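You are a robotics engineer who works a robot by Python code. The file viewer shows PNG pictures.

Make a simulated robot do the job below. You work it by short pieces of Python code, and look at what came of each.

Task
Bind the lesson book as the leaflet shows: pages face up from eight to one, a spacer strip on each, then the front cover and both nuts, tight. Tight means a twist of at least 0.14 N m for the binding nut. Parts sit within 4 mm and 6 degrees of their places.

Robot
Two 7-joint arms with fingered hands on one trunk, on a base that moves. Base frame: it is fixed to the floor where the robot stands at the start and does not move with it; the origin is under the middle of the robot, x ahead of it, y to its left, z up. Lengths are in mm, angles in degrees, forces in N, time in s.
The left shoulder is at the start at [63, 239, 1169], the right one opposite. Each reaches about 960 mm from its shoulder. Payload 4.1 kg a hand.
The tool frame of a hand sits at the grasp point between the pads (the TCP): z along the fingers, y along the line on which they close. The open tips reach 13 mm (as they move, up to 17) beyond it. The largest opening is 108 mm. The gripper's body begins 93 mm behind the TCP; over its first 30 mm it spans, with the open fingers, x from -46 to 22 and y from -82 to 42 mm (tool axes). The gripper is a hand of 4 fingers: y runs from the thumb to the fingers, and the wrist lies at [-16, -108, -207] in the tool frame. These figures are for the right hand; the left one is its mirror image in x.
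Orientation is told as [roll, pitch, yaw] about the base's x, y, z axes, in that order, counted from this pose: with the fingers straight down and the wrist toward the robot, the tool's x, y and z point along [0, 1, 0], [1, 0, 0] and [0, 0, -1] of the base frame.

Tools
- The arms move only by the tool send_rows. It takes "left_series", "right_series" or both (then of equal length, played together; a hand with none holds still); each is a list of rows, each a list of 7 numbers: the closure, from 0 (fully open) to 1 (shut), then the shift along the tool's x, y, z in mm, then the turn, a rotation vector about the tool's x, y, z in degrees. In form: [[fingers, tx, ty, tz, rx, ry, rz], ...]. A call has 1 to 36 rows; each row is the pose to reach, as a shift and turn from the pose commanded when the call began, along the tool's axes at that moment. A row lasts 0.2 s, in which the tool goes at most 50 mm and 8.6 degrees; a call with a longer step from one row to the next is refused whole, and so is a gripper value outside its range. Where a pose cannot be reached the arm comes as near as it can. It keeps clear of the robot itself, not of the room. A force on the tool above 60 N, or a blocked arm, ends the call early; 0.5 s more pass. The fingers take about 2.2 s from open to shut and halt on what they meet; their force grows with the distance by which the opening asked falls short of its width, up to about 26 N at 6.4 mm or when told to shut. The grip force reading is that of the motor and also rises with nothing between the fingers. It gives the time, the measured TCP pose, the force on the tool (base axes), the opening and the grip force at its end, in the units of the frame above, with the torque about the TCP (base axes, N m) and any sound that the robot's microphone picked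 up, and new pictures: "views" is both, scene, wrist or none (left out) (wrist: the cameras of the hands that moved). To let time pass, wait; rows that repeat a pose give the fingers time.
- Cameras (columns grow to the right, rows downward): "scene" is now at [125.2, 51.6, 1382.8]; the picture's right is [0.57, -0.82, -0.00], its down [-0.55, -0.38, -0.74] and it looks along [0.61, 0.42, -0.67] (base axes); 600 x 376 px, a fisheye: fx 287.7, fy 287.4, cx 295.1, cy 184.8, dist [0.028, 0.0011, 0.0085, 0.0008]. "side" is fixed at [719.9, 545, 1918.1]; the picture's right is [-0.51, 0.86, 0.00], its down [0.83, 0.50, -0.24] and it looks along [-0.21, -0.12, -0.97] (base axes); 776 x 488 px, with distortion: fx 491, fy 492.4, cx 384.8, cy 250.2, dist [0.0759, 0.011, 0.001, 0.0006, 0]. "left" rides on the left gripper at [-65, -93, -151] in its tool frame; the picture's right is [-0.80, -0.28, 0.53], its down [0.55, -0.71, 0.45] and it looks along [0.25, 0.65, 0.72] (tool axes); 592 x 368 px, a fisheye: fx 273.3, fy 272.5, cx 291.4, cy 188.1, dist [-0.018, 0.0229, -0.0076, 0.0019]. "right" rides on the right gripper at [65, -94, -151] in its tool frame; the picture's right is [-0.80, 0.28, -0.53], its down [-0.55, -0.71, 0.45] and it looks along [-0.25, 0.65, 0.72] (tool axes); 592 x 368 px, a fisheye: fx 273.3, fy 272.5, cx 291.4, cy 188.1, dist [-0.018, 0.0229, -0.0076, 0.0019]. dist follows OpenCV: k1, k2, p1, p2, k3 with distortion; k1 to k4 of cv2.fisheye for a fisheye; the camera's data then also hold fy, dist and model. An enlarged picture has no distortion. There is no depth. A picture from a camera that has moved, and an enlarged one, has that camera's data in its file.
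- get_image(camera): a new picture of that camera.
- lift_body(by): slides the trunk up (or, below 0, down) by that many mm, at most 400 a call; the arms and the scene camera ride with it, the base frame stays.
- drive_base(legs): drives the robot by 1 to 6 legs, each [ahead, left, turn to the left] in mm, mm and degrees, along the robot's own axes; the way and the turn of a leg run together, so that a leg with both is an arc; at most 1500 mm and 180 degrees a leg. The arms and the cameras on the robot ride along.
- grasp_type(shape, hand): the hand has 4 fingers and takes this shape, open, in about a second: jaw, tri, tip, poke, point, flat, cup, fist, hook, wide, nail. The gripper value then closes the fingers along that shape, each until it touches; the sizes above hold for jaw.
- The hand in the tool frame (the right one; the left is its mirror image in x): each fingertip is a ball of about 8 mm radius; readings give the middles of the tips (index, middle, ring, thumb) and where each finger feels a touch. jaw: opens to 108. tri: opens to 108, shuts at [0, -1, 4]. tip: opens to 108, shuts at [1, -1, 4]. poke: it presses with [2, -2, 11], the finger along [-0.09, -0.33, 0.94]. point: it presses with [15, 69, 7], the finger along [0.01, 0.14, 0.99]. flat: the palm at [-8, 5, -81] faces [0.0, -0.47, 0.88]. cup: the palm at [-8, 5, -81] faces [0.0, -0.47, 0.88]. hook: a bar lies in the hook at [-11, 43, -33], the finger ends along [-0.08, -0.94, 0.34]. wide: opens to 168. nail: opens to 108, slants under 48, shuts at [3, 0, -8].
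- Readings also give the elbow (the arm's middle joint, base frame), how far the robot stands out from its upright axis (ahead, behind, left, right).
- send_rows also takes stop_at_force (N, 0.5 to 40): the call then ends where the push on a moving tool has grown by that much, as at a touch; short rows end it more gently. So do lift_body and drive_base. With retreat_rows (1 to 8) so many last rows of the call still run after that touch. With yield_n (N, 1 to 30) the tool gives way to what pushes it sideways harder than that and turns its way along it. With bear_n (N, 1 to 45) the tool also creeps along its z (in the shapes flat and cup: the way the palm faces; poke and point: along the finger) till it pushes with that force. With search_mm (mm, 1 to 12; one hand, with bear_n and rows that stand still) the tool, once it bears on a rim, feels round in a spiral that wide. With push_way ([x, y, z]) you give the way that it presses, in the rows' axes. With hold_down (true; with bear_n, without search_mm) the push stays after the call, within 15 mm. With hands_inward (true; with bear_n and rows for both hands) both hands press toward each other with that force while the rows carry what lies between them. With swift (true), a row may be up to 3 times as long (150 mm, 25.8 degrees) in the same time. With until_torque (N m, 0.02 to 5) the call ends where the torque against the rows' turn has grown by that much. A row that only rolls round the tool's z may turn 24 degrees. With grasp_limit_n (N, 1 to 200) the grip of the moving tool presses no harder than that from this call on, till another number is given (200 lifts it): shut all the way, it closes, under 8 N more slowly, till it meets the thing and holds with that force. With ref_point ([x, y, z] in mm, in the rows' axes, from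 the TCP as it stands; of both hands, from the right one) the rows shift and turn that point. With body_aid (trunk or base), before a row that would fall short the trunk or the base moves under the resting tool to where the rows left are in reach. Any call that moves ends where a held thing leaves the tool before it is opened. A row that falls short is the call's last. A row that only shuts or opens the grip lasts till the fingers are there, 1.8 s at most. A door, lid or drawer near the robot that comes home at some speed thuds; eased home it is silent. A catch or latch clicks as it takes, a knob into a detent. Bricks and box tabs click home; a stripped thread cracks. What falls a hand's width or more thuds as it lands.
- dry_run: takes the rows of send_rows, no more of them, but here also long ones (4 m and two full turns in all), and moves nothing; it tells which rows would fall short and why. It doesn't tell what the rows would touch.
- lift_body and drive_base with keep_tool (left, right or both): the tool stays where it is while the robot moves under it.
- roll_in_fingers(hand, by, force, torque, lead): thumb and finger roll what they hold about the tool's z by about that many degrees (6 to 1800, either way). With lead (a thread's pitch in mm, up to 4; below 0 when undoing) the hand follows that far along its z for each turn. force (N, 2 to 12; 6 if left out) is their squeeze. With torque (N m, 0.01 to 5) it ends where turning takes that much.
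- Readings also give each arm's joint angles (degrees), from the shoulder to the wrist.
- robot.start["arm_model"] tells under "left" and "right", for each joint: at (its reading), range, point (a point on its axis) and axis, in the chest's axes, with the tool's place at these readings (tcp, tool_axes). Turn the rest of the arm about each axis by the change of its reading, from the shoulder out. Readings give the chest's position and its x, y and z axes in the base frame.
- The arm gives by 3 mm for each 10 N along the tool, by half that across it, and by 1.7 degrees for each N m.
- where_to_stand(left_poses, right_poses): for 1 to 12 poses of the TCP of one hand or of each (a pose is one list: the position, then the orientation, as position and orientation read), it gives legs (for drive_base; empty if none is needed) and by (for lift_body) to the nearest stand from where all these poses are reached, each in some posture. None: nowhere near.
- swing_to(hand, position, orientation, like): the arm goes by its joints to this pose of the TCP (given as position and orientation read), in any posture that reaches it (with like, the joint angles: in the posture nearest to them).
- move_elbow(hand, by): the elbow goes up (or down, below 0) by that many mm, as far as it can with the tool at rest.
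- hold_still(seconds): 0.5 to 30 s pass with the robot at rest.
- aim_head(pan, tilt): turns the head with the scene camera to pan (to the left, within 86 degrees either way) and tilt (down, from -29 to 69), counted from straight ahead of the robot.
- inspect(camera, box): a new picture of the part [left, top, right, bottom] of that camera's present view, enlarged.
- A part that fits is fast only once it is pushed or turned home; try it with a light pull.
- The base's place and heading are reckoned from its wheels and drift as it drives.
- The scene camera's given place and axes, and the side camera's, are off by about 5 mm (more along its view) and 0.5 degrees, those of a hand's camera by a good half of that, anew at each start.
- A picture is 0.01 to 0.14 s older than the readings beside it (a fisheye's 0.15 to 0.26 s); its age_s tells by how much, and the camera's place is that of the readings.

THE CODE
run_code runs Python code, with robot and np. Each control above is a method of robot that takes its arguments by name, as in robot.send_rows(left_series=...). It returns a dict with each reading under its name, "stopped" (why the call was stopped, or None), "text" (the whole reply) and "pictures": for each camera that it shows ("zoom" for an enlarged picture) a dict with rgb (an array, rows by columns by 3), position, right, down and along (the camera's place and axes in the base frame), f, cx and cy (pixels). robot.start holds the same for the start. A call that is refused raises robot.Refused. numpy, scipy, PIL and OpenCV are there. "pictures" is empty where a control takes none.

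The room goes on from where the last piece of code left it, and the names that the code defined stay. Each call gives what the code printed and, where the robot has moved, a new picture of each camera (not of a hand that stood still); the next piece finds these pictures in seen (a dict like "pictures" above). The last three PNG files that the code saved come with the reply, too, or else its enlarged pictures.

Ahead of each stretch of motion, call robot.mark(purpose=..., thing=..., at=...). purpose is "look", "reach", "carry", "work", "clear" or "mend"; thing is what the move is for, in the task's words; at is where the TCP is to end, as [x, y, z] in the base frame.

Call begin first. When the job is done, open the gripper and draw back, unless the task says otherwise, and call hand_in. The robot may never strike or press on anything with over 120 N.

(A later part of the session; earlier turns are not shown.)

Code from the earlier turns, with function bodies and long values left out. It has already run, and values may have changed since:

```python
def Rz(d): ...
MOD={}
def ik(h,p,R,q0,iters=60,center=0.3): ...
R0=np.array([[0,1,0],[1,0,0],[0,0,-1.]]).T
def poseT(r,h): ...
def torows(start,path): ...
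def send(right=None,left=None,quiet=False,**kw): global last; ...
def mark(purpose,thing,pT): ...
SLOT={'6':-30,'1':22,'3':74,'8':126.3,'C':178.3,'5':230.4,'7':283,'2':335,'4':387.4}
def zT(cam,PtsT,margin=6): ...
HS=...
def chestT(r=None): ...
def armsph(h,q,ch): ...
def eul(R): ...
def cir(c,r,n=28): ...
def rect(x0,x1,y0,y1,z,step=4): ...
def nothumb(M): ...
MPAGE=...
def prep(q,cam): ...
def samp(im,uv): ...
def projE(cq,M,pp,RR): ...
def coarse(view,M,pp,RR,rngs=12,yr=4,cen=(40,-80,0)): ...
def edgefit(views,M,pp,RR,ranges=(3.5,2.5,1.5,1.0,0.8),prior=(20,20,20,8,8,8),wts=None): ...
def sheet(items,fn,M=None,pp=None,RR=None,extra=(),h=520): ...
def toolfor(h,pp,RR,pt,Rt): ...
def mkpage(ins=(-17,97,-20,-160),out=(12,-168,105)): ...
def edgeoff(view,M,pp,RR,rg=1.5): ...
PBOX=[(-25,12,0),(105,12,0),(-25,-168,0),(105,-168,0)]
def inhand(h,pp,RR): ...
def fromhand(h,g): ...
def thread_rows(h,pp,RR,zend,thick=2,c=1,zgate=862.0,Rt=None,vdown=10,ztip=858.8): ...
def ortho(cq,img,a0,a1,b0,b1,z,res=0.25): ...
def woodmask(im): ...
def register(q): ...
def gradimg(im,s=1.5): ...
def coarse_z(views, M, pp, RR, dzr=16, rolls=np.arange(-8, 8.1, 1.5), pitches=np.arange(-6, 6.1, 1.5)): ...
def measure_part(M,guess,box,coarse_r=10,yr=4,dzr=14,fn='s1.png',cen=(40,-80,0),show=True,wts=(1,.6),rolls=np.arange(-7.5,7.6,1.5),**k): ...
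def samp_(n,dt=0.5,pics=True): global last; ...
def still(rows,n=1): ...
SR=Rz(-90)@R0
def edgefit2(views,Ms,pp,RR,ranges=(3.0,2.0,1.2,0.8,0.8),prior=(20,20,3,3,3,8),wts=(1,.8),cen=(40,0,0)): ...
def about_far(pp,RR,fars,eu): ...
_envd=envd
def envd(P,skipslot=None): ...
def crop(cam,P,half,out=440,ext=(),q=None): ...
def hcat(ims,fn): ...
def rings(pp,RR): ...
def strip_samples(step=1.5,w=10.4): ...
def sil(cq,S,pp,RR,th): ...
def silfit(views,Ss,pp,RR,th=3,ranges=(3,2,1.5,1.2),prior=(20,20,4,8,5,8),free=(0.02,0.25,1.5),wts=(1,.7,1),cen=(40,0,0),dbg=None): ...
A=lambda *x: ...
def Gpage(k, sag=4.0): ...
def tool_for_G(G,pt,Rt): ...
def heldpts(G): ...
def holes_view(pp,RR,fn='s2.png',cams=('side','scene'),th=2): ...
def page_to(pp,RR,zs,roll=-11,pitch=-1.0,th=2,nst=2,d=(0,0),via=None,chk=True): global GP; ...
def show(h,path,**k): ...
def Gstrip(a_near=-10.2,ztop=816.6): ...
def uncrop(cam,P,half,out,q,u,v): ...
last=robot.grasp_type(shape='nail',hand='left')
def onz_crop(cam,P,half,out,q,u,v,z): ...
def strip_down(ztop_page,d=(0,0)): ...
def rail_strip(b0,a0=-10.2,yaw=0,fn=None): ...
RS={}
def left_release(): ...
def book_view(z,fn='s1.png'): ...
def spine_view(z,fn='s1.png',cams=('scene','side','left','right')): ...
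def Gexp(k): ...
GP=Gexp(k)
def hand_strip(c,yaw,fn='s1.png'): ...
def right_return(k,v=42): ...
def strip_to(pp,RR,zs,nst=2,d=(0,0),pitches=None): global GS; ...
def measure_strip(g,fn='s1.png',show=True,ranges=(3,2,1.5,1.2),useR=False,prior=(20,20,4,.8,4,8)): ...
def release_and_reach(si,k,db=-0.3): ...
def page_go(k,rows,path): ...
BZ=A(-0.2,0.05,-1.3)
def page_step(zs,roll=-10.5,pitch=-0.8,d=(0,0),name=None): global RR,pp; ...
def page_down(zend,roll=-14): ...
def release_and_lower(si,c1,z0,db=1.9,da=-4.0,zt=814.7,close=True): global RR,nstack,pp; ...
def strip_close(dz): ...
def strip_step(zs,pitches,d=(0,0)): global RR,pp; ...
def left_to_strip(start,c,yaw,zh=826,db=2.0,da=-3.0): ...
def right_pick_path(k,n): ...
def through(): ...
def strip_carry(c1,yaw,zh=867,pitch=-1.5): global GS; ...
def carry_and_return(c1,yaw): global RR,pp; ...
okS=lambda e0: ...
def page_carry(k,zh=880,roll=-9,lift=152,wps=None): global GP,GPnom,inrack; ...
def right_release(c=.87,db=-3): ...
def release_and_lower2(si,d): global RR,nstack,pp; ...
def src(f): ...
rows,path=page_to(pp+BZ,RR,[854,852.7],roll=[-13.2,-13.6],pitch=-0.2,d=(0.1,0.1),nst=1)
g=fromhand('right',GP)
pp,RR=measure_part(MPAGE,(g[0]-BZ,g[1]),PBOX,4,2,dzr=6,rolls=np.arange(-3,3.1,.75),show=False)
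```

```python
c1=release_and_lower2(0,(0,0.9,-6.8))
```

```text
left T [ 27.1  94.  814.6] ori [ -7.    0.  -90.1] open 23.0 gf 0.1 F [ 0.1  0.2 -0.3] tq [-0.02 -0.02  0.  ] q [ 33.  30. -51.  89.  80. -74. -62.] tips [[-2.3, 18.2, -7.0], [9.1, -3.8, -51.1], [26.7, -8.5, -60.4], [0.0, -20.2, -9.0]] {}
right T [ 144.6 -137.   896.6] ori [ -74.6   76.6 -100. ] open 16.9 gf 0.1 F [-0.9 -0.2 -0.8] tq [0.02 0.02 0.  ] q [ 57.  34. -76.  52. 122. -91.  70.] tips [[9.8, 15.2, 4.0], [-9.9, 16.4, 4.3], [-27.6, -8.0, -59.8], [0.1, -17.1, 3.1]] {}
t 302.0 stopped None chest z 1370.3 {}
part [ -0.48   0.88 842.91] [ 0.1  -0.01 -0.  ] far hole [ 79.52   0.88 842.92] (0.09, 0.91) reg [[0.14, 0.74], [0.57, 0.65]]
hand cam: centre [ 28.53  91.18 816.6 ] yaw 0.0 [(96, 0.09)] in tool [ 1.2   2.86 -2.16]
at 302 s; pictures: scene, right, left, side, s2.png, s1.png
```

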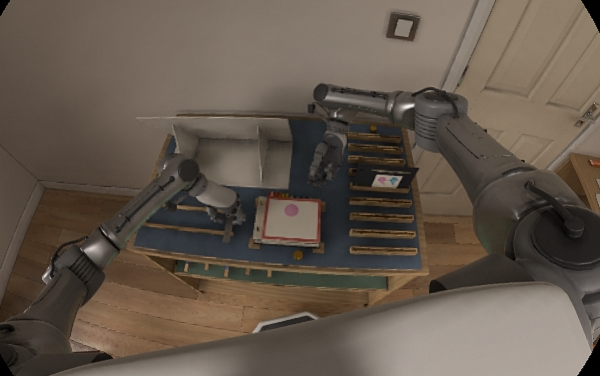

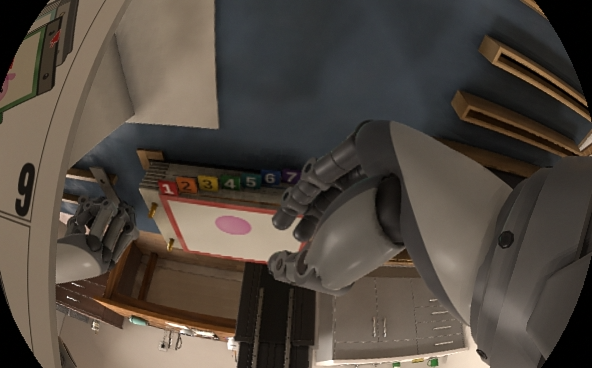

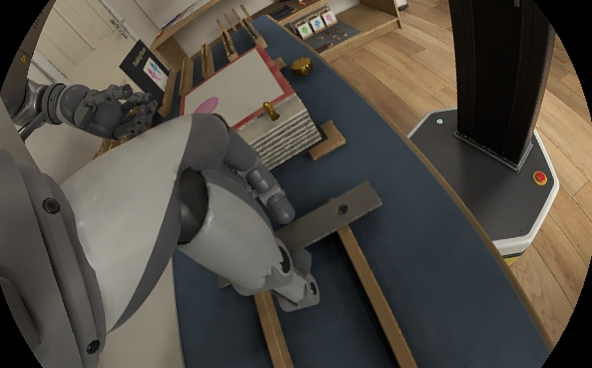

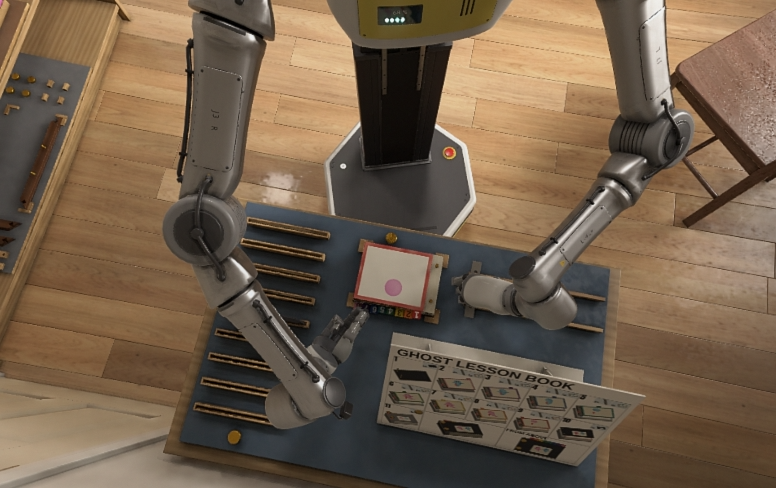

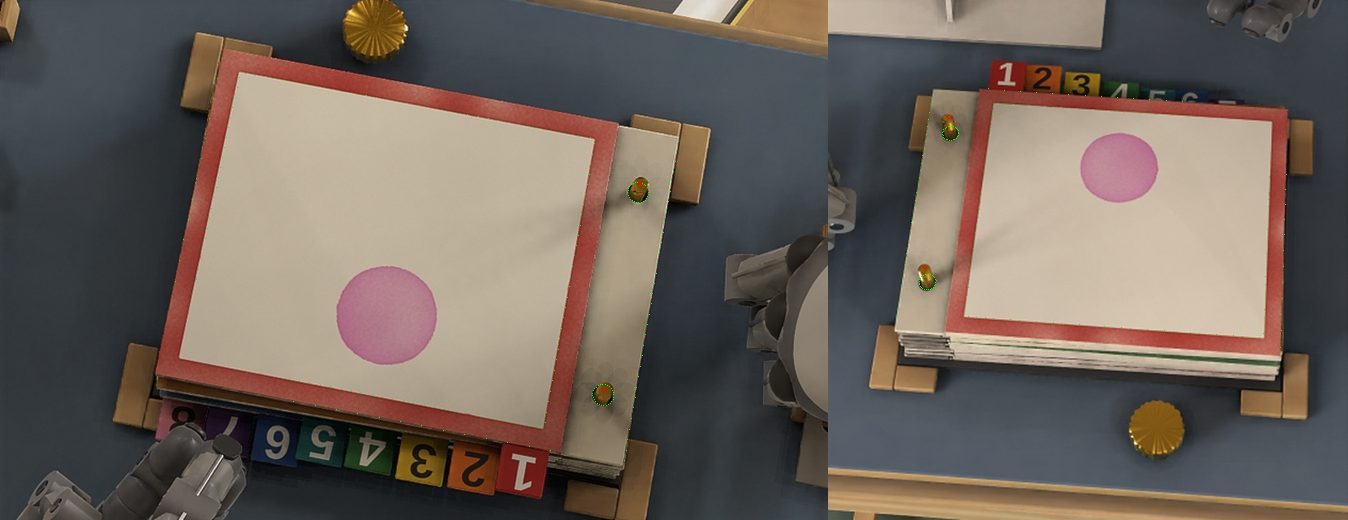

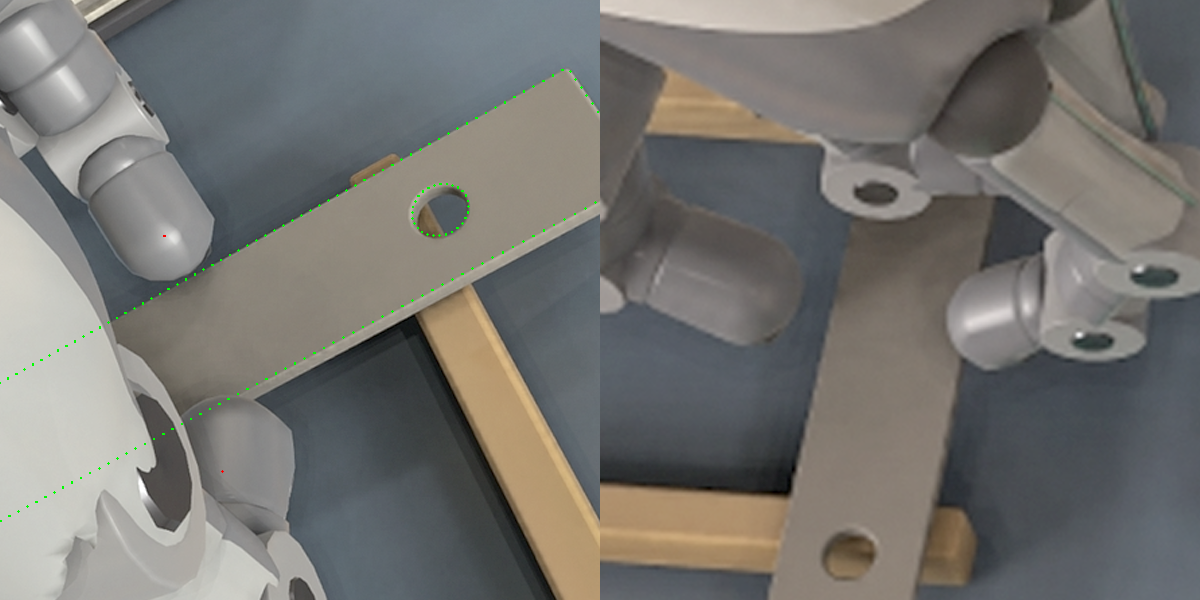

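```python
p,R=poseT(last,'left'); mark('reach','spacer strip',p+[0,-1,0]); send(left=torows((p,R),[(p+[0,-1,0.1],R,1)]*2),grasp_limit_n=5)
c1=hand_strip(*RS[0])
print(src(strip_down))
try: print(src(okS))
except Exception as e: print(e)
```

```text
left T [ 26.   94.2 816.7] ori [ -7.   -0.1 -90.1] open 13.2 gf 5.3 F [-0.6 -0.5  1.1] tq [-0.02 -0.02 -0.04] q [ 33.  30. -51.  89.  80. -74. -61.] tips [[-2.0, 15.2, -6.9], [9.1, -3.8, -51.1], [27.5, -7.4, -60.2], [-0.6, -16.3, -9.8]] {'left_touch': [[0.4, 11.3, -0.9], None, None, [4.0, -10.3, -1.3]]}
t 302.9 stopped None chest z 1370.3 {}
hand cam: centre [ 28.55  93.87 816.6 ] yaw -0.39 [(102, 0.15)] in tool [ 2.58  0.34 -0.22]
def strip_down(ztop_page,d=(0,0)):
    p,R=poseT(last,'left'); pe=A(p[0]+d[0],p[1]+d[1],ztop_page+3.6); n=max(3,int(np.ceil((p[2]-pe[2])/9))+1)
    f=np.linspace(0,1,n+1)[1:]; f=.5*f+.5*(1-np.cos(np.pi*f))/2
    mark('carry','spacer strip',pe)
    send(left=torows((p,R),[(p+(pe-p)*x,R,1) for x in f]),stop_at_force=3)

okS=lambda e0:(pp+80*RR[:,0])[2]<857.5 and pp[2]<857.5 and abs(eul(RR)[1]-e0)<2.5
at 303 s; pictures: scene, left, side, s1.png
```

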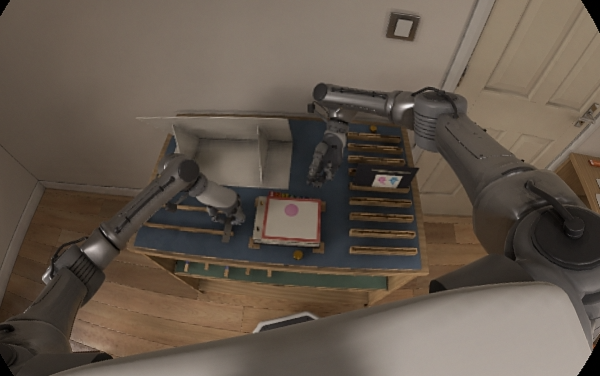

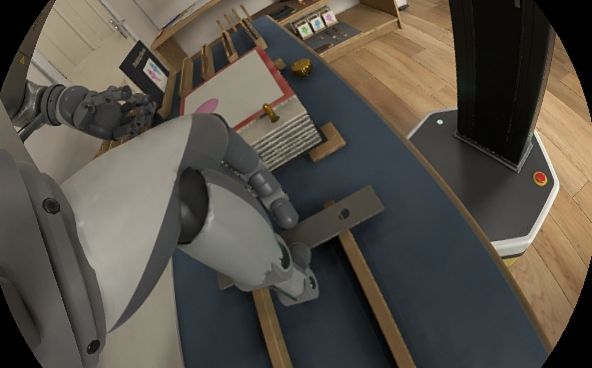

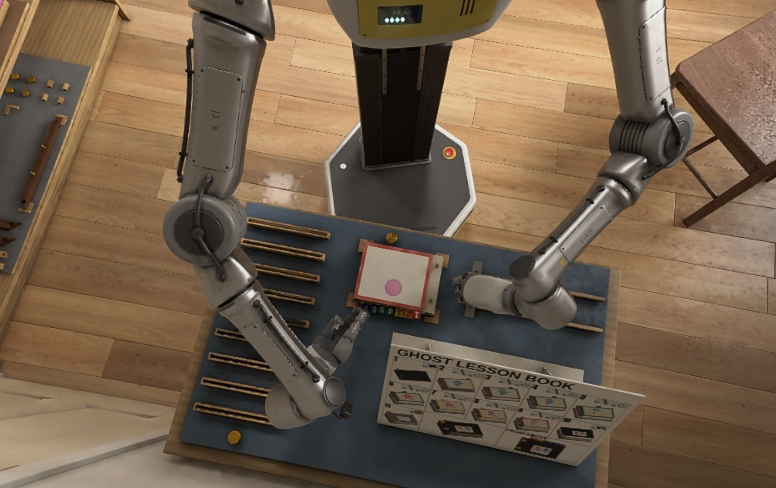

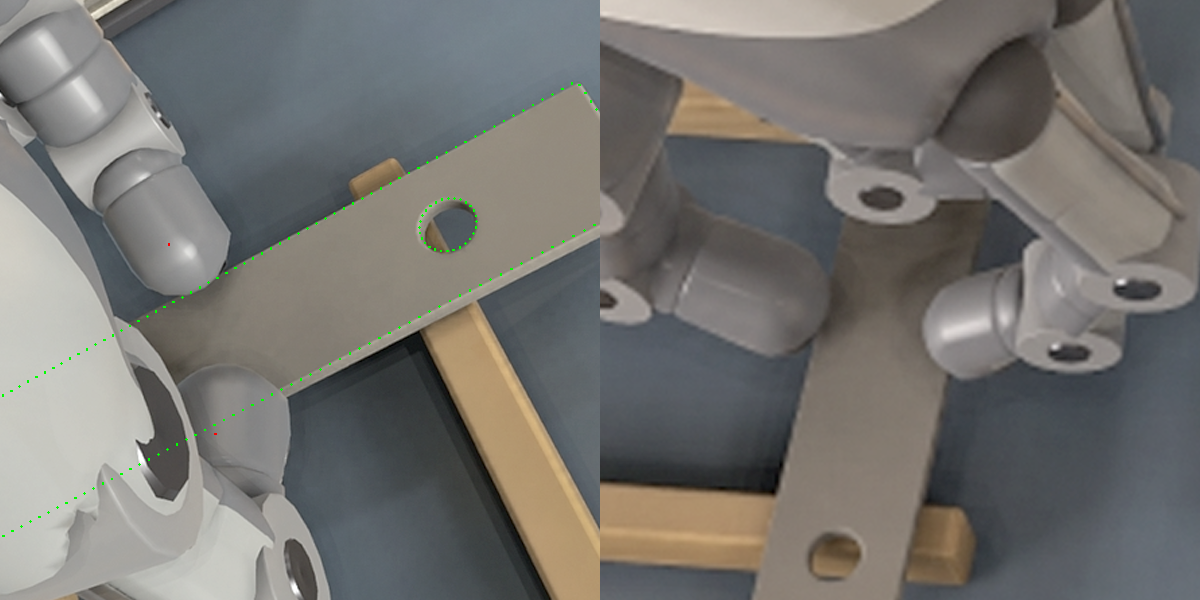

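```python
a=SLOT['C']
pts=[(a,-255,810),(a,-450,810),(a,-255,940),(a,-450,940)]
q=zT('scene',pts,8)
E=[(np.r_[rect((0,0,0),1,1)[:0,:3] if False else np.zeros((0,3)),[(a-2,-262.7-180*f,931.4) for f in np.linspace(0,1,30)],[(a-2,-262.7,801.4+130*f) for f in np.linspace(0,1,30)],[(a-2,-442.7,801.4+130*f) for f in np.linspace(0,1,30)],[(a-2,-274.7+4*np.cos(t),z+4*np.sin(t)) for z in (826.4,906.4) for t in np.linspace(0,6.28,14)]],(0,255,0))]
im1=crop('scene',(a,-352,870),110,760,E,q)
q2=zT('side',pts,8); im2=crop('side',(a,-352,900),110,760,E,q2)
hcat([im1,im2],'s1.png')
r=robot.inspect(camera='side',box=[420,400,600,470])
from PIL import Image
Image.fromarray(r['pictures']['zoom']['rgb']).save('s2.png')
```

```text
at 303 s; pictures: s1.png, s2.png
```

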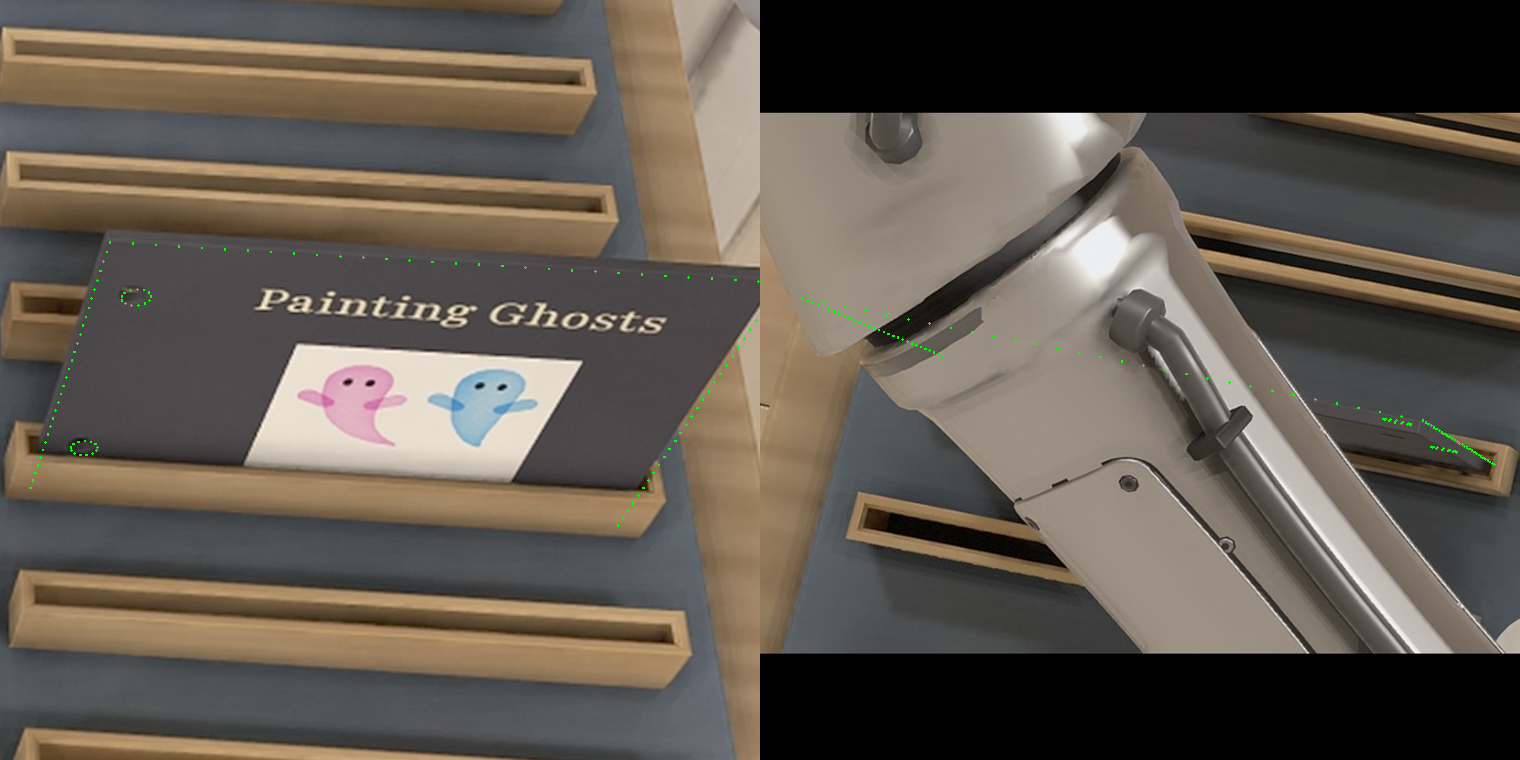

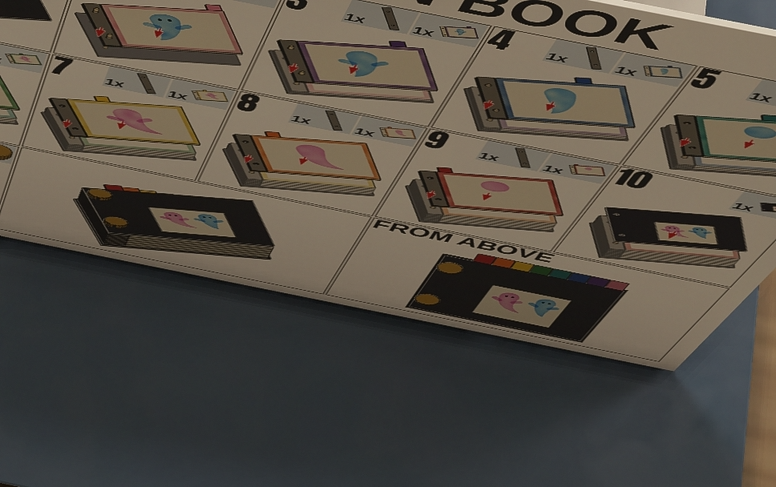

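```python
sR,ret=right_return('C'); show('right',ret)
p,R=poseT(last,'left')
sL,pathL=strip_carry(p+R@A(2,0.4,-1.2),-0.6); show('left',pathL)
```

```text
0 [ 145 -142 917] [ 57 36 -74 56 121 -92 70] hand 43 ('pgC', 11) held 99 
1 [ 146 -155 949] [ 58 42 -73 66 121 -90 71] hand 37 ('pgC', 11) held 99 
2 [ 150 -178 978] [ 57 51 -71 78 119 -85 72] hand 38 ('pgC', 11) held 99 
3 [ 156 -201 999] [ 57 57 -70 87 115 -81 72] hand 49 ('pgC', 7) held 99 
4 [ 161 -224 1014] [ 57 64 -70 95 111 -76 73] hand 58 ('pgC', 6) held 99 
5 [ 166 -247 1025] [ 56 69 -69 102 106 -72 73] hand 71 ('pgC', 4) held 99 
6 [ 169 -270 1030] [ 54 75 -69 108 100 -66 74] hand 79 ('pgC', 4) held 99 
7 [ 170 -295 1030] [ 51 80 -68 114 94 -60 74] hand 80 ('pgC', 1) held 99 
8 [ 171 -321 1028] [ 47 85 -68 119 86 -53 75] hand 79 ('pgC', 1) held 99 
9 [ 171 -347 1026] [ 42 90 -68 123 76 -45 78] hand 76 ('pgC', 1) held 99 
10 [ 172 -372 1022] [ 36 94 -68 125 63 -37 83] hand 72 ('pgC', 1) held 99 
11 [ 172 -393 1016] [ 28 97 -66 126 45 -29 93] hand 67 ('pgC', 1) held 99 
12 [ 173 -408 1008] [ 16 97 -60 124 22 -23 108] hand 60 ('pgC', 1) held 99 
13 [ 176 -414 982] [ 5 92 -53 119  5 -22 116] hand 33 ('pgC', 1) held 99 
14 [ 178 -417 965] [ 0 88 -48 116  0 -22 117] hand 18 ('pgC', 1) held 99 

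0 [ 26 94 820] [ 34 30 -52 88 81 -73 -62] hand 5 ('table', 1) held 99 
1 [ 26 94 825] [ 35 31 -53 89 81 -73 -61] hand 10 ('table', 1) held 99 
2 [ 26 94 833] [ 35 32 -53 91 82 -73 -60] hand 18 ('table', 1) held 99 
3 [ 26 88 842] [ 36 32 -54 92 83 -72 -58] hand 27 ('table', 1) held 99 
4 [ 28 76 856] [ 37 32 -55 95 83 -72 -55] hand 40 ('stack2', 4) held 99 
5 [ 31 58 868] [ 38 31 -56 96 82 -72 -52] hand 34 ('stack2', 4) held 99 
6 [ 35 38 876] [ 40 30 -57 96 82 -72 -49] hand 24 ('stack2', 1) held 99 
7 [ 36 17 874] [ 41 28 -59 96 81 -70 -46] hand 15 ('stack2', 1) held 99 
8 [ 36  5 869] [ 41 27 -60 95 81 -69 -46] hand 9 ('stack2', 1) held 99 
9 [ 36  1 866] [ 41 27 -61 94 81 -69 -46] hand 6 ('stack2', 1) held 99
at 303 s; pictures: none, as the robot has not moved
```

```python
carry_and_return(p+R@A(2,0.4,-1.2),-0.6)
```

```text
left T [ 37.8  -1.3 864.2] ori [ -8.4  -0.6 -89.5] open 13.2 gf 4.7 F [-0.8  0.7 -0.5] tq [-0.   -0.03 -0.02] q [ 37.  24. -54.  95.  76. -75. -47.] tips [[-2.1, 14.5, -7.3], [8.3, -3.1, -62.5], [26.1, -5.9, -70.1], [-0.6, -16.3, -9.8]] {'left_touch': [[3.5, 11.3, -0.1], None, None, [3.8, -9.5, -1.4]]}
right T [ 176.4 -416.9  965.5] ori [21.6 -0.1 -0.2] open 26.6 gf 0.1 F [ 0.2 -0.2  0.3] tq [-0.02 -0.   -0.03] q [  7.  92. -58. 116.  -9. -22. 129.] tips [[10.0, 21.6, 3.8], [-10.3, 20.3, 3.7], [-27.6, -8.0, -59.8], [-1.8, -22.5, 3.2]] {}
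t 306.4 stopped None chest z 1367.3 {}
strip [  0.69  -0.15 864.92] [-0.32 -2.72 -1.07] far hole [ 80.58  -1.65 868.71] [(56, 0.11), (62, 0.1), (74, 0.05)] offs [[0.0, 0.1, 0.0], [-1.4, -0.6, 0.4]]
at 306 s; pictures: scene, right, left, side, s1.png
```

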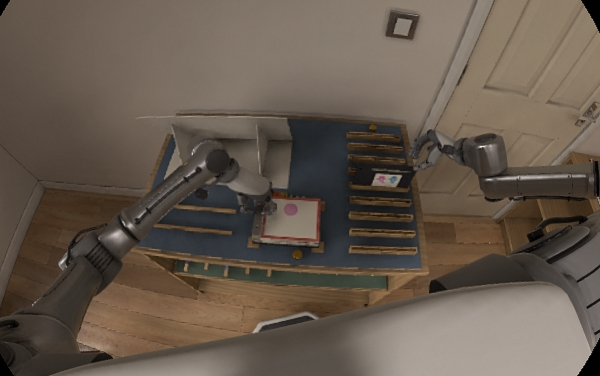

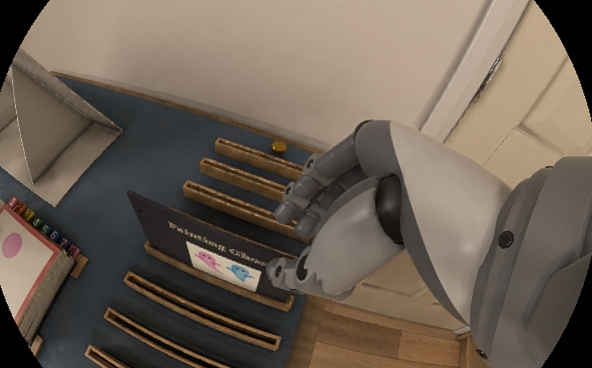

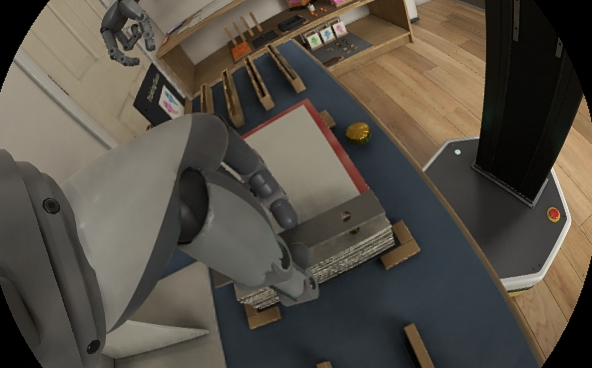

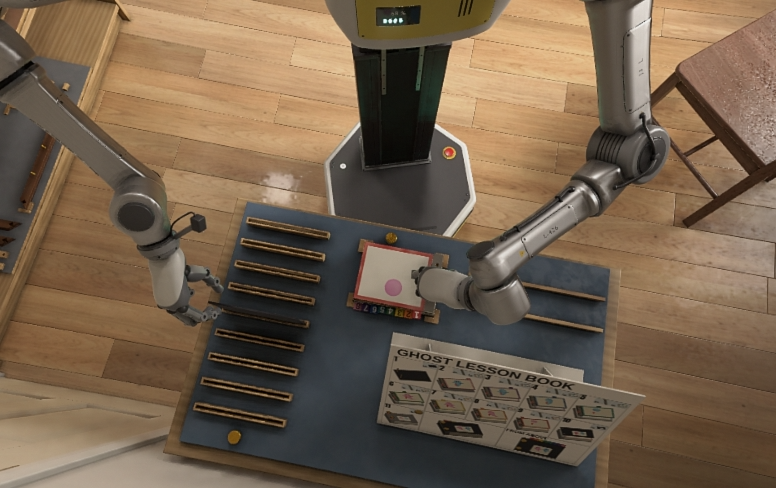

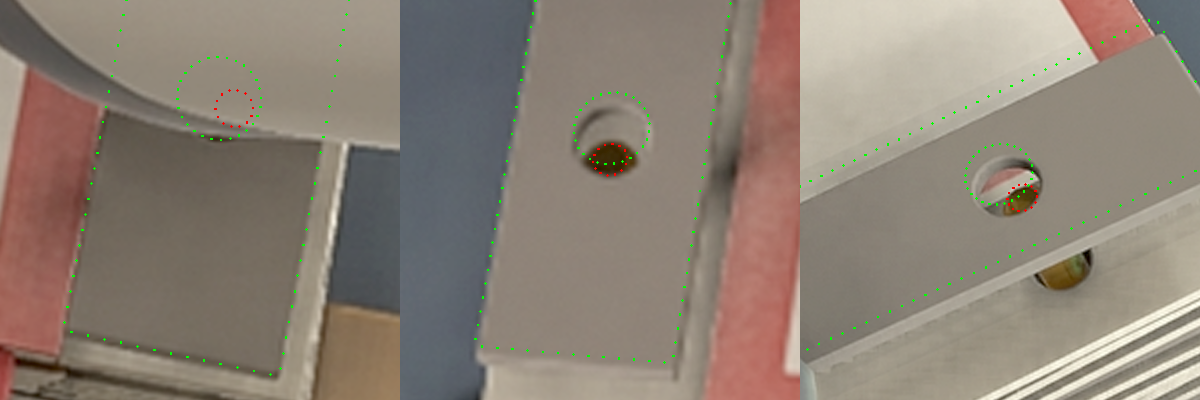

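```python
strip_step([864.3,862.6],[-1,-1],d=(0.3,-0.1))
```

```text
[[ 1.   -0.46 -1.38  1.8  -0.13 -1.71 -1.09]
 [ 1.   -0.21 -1.39  3.48 -0.13 -1.71 -1.09]]
left T [ 37.    0.6 860.3] ori [-10.1   0.  -88.6] open 13.2 gf 5.5 F [-1.  -0.3 -0.9] tq [0.03 0.02 0.  ] q [ 37.  23. -54.  94.  77. -76. -46.] tips [[-2.1, 14.5, -7.3], [8.3, -3.1, -62.5], [26.1, -5.9, -70.1], [-0.6, -16.3, -9.8]] {'left_touch': [[2.6, 10.7, 0.0], None, None, [3.9, -9.9, -0.6]]}
t 307.3 stopped None chest z 1367.3 {}
strip [  0.32   0.23 862.76] [ 0.55 -2.62 -0.16] far hole [ 80.23   0.   866.42] [(53, 0.1), (63, 0.14), (91, 0.13)] offs [[0.1, 0.2, 0.1], [-2.1, -0.9, -0.2]]
at 307 s; pictures: scene, left, side, s1.png
```

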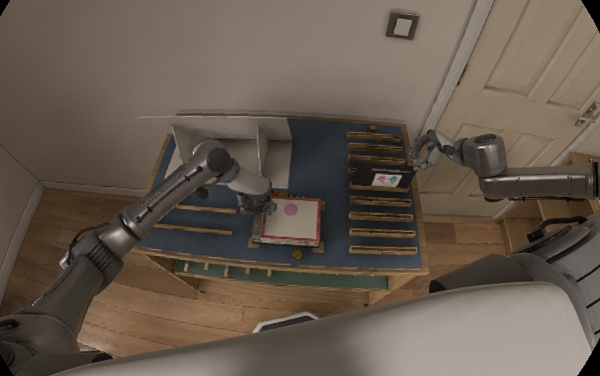

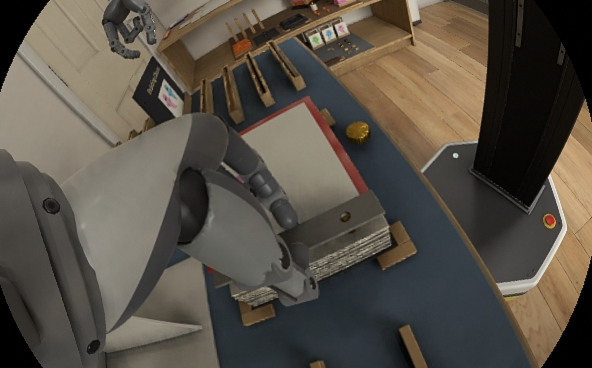

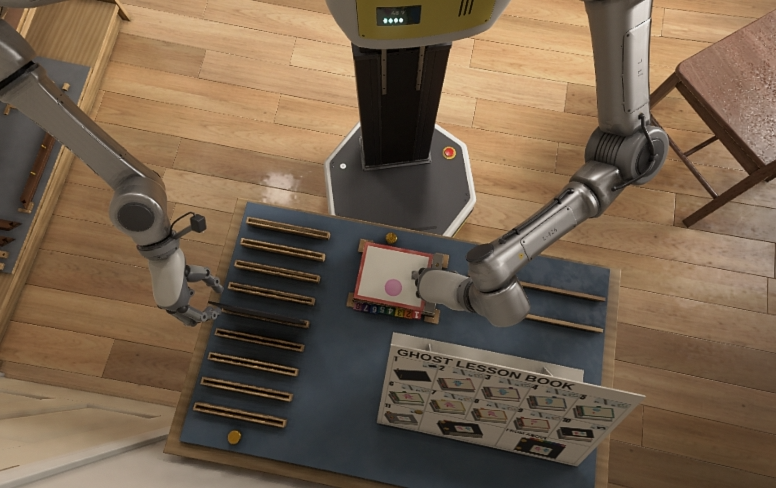

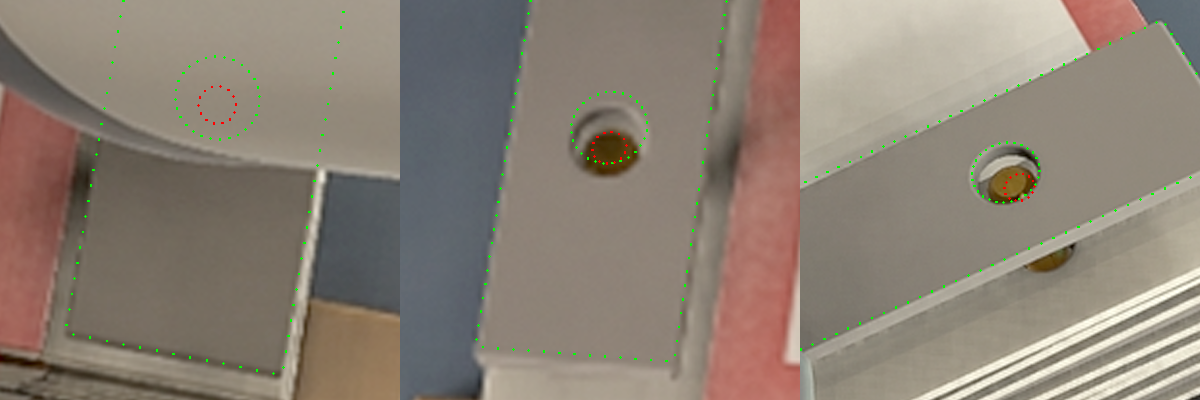

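```python
e0=eul(RR)[1]
strip_step([860,856,852.5],[-2,-1.8,-1.6],d=(0.2,0.0)); print(okS(e0))
```

```text
[[ 1.    0.1  -0.47  3.19 -0.01 -0.62 -0.16]
 [ 1.    0.81 -0.47  7.26 -0.01 -0.82 -0.16]
 [ 1.    1.44 -0.47 10.83 -0.   -1.02 -0.16]]
left T [ 36.3   1.5 851.2] ori [-10.9   0.1 -88.3] open 11.9 gf 5.1 F [ 0.3 -0.5 -0.1] tq [-0.03 -0.03 -0.02] q [ 37.  22. -54.  91.  77. -75. -47.] tips [[-2.1, 14.5, -7.3], [8.3, -3.1, -62.5], [26.1, -5.9, -70.1], [-0.7, -16.0, -8.1]] {'left_touch': [[2.7, 9.8, 1.0], None, None, [3.9, -11.4, -0.2]]}
t 308.4 stopped None chest z 1367.3 {}
strip [ -1.11   1.22 851.89] [ 0.64 -1.61  0.02] far hole [ 78.86   1.25 854.13] [(51, 0.16), (83, 0.13), (83, 0.15)] offs [[-0.1, -0.0, -0.0], [0.3, -0.6, 0.9]]
True
at 308 s; pictures: scene, left, side, s1.png
```

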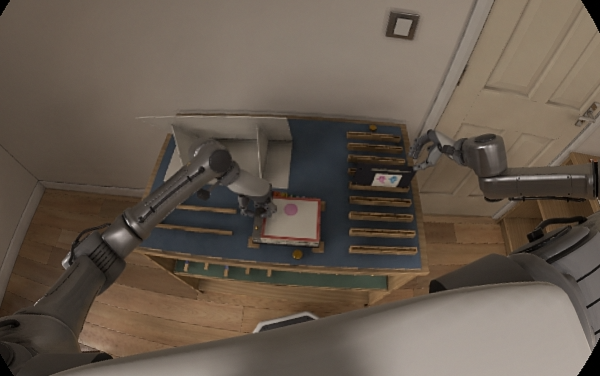

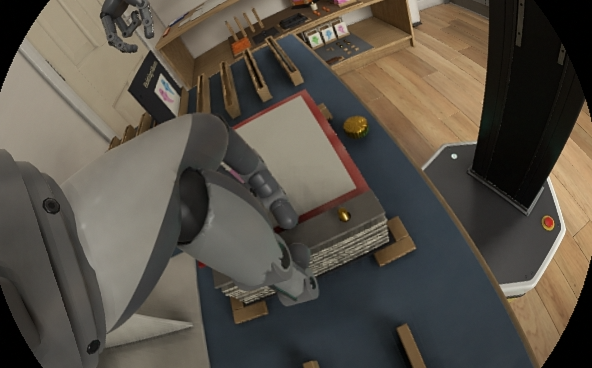

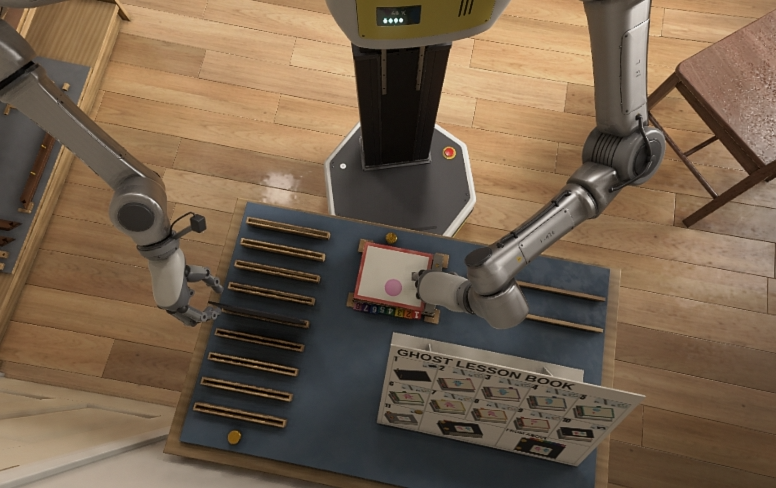

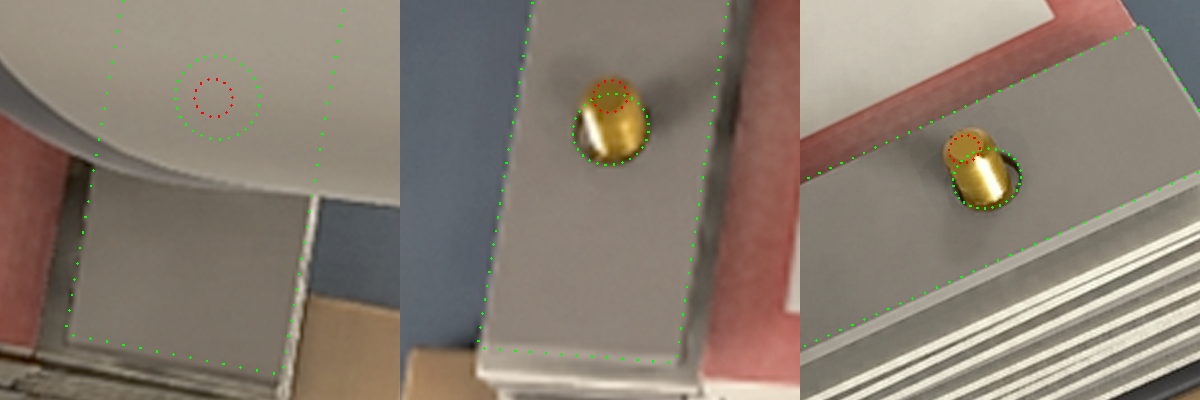

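```python
N1=A(-53.4,-112.3,808); N2=A(429.5,-354,808)
def nutview(N,cams,fn,h=24,E=[],sz=460):
    ims=[]
    for c in cams:
        try: ims.append(crop(c,N,h,sz,E,zT(c,[N+A(da,db,dz) for da in(-h,h) for db in (-h,h) for dz in (-8,8)],2)))
        except Exception as e: print(c,e)
    hcat(ims,fn)
nutview(N1,('left','scene','side'),'s1.png')
nutview(N2,('right','scene','side'),'s2.png')
```

```text
at 308 s; pictures: s1.png, s2.png
```

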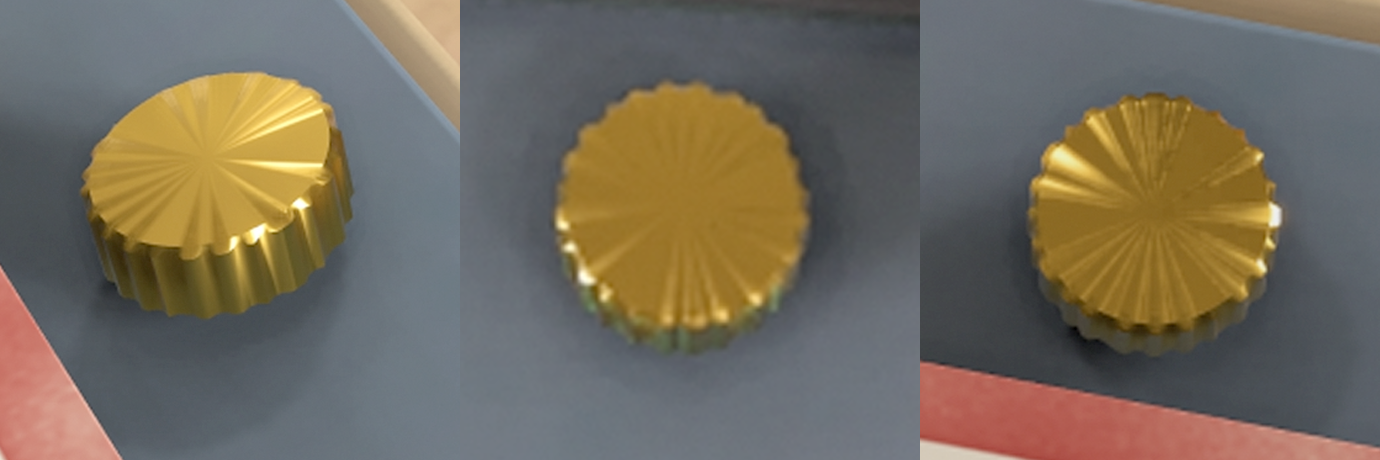

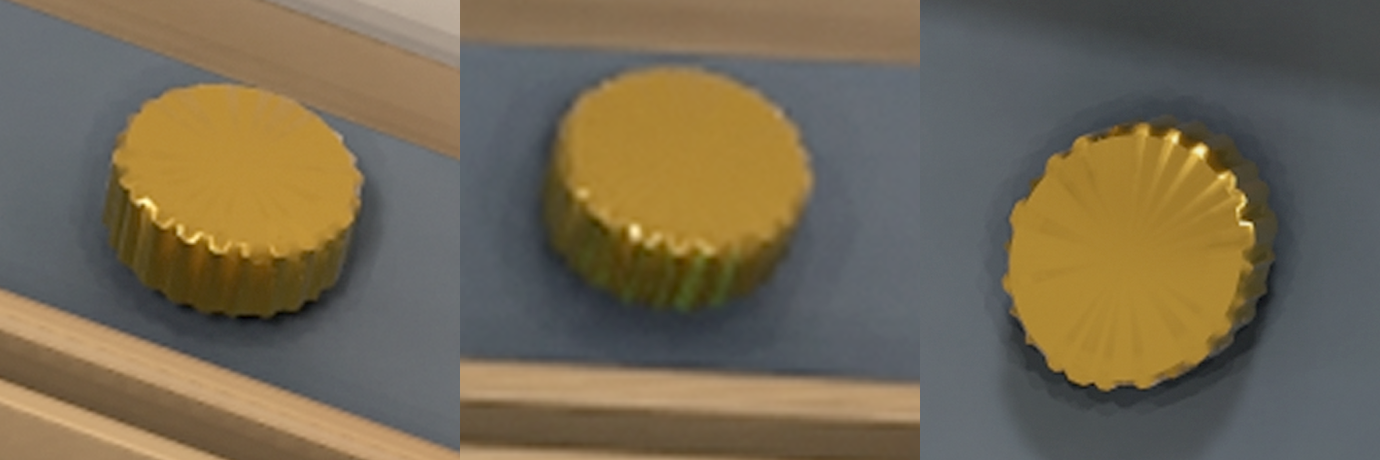

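```python
print(HS); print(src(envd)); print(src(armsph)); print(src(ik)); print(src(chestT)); print(chestT())
print(SR, R0)
for h in ('left','right'):
    am=robot.start['arm_model'][h]
    print(h,[ (j['range']) for j in am['joints']] if 'joints' in am else am.keys())
```

```text
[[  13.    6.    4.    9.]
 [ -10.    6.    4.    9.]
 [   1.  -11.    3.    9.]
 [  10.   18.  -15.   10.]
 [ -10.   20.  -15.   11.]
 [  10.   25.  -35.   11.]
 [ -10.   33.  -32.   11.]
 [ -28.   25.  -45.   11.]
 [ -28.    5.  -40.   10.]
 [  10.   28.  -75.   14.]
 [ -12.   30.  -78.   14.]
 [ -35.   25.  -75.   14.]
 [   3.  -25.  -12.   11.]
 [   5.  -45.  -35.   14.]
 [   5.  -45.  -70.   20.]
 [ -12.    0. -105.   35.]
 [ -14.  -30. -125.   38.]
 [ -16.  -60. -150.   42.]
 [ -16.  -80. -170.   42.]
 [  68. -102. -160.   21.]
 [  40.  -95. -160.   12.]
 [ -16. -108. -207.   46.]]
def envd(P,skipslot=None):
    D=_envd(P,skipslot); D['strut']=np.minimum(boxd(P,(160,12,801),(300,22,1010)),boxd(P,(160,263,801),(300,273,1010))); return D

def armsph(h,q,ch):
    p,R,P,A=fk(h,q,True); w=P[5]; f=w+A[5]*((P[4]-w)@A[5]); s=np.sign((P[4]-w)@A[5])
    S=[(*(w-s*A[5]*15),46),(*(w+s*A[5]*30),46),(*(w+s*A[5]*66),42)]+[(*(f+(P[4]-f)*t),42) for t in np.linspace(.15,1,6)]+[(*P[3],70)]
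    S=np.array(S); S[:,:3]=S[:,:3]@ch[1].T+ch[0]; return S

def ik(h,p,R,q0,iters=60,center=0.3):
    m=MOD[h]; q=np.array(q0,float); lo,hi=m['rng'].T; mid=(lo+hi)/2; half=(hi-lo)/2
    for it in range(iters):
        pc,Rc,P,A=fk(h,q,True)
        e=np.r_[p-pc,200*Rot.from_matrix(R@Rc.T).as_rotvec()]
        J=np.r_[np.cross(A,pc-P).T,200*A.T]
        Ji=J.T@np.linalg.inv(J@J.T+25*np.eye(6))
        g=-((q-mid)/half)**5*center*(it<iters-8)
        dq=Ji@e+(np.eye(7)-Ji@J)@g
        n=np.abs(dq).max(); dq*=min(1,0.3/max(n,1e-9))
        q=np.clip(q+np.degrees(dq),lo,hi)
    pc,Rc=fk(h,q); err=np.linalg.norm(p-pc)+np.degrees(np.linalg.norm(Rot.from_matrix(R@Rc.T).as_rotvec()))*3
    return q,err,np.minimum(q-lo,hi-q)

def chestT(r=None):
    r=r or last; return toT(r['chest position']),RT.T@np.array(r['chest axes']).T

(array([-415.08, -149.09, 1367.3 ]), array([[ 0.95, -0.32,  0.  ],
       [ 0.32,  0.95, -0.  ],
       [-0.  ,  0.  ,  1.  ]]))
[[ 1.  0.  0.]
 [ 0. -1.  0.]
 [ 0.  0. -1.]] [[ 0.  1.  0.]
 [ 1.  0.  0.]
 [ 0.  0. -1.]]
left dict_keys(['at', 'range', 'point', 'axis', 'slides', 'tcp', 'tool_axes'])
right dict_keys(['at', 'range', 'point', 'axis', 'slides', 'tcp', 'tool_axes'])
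at 308 s; pictures: none, as the robot has not moved
```

```python
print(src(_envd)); print(MOD['right']['rng'].tolist(), MOD['left']['rng'].tolist())
ch=chestT()
def bestik(h,p,R,dz=0,seeds=12):
    c=(ch[0]+[0,0,dz],ch[1]); out=[]
    rs=np.random.RandomState(0); lo,hi=MOD[h]['rng'].T
    for i in range(seeds):
        q0=np.array(last[h+'_joint angles'])+ (rs.randn(7)*25 if i else 0)
        q,err,mg=ik(h,c[1].T@(p-c[0]),c[1].T@R,np.clip(q0,lo,hi),iters=50)
        out.append((round(err,1),-round(mg.min()),q.round().tolist()))
    return sorted(out)[0]
for yaw in (0,30,60,90):
    for dz in (0,-100,-200):
        print('R nut2',yaw,dz,bestik('right',A(429.5,-354,815),Rz(yaw)@R0,dz,5))
for yaw in (-60,-90,-105,-120):
    print('L nut1',yaw,bestik('left',A(-53.4,-112.3,815),Rz(yaw)@R0,0,5))
for yaw in (0,30,60,90):
    for a in (0,80):
        print('R post',a,yaw,bestik('right',A(a,0,866),Rz(yaw)@R0,0,5))
```

```text
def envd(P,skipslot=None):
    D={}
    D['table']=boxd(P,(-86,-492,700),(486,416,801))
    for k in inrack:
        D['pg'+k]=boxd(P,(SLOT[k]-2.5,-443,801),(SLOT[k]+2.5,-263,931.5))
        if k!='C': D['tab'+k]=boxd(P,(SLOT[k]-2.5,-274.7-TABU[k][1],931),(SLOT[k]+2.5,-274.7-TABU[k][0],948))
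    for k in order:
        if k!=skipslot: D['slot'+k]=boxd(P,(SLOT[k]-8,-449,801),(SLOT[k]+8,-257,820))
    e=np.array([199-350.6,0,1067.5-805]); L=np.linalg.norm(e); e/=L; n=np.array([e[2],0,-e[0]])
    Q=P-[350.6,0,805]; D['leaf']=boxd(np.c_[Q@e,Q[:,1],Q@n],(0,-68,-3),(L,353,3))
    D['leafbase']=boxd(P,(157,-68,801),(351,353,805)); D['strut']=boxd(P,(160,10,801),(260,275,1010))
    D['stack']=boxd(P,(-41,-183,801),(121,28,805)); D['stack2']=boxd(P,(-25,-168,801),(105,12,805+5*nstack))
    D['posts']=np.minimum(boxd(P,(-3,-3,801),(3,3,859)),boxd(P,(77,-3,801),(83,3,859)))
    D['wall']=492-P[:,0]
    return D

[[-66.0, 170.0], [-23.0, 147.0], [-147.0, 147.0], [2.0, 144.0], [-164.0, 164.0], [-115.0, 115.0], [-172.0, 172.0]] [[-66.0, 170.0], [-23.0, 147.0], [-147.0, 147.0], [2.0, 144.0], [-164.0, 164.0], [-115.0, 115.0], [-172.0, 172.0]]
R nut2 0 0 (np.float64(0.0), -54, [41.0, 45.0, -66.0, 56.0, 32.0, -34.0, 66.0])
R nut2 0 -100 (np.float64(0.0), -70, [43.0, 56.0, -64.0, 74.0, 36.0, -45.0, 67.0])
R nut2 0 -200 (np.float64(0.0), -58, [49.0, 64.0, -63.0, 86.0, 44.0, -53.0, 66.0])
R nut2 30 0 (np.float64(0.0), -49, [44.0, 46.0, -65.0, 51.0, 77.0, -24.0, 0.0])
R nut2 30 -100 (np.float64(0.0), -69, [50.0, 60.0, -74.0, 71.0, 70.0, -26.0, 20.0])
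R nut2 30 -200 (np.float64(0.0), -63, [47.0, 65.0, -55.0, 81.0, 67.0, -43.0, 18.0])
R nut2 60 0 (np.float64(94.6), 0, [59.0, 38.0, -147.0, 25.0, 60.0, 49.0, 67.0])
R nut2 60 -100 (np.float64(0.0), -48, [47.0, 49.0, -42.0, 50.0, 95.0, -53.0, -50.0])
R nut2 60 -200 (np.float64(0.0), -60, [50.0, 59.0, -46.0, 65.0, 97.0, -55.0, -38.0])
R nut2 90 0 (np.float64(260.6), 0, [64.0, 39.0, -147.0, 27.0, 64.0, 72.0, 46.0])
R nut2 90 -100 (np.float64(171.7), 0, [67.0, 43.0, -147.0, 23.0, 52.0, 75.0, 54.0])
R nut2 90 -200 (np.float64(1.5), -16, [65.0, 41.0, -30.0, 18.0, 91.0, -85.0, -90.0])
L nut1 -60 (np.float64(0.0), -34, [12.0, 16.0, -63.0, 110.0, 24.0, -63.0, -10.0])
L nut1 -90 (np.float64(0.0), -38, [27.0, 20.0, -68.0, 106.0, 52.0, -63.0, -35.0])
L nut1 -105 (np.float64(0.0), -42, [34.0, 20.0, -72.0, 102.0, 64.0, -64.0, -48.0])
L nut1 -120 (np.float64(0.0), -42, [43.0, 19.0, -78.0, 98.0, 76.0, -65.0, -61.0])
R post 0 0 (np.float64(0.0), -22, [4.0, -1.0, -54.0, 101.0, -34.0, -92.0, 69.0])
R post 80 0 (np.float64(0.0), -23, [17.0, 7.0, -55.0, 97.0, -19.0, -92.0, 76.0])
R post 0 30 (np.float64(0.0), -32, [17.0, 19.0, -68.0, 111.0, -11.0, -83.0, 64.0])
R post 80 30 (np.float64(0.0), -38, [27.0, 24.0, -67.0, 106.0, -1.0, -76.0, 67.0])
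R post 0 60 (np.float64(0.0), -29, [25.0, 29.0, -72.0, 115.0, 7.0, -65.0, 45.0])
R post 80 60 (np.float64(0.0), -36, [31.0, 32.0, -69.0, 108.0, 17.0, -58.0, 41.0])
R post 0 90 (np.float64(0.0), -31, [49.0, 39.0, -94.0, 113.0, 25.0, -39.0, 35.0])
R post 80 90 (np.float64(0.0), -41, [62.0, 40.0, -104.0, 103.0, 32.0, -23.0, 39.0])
at 308 s; pictures: none, as the robot has not moved
```

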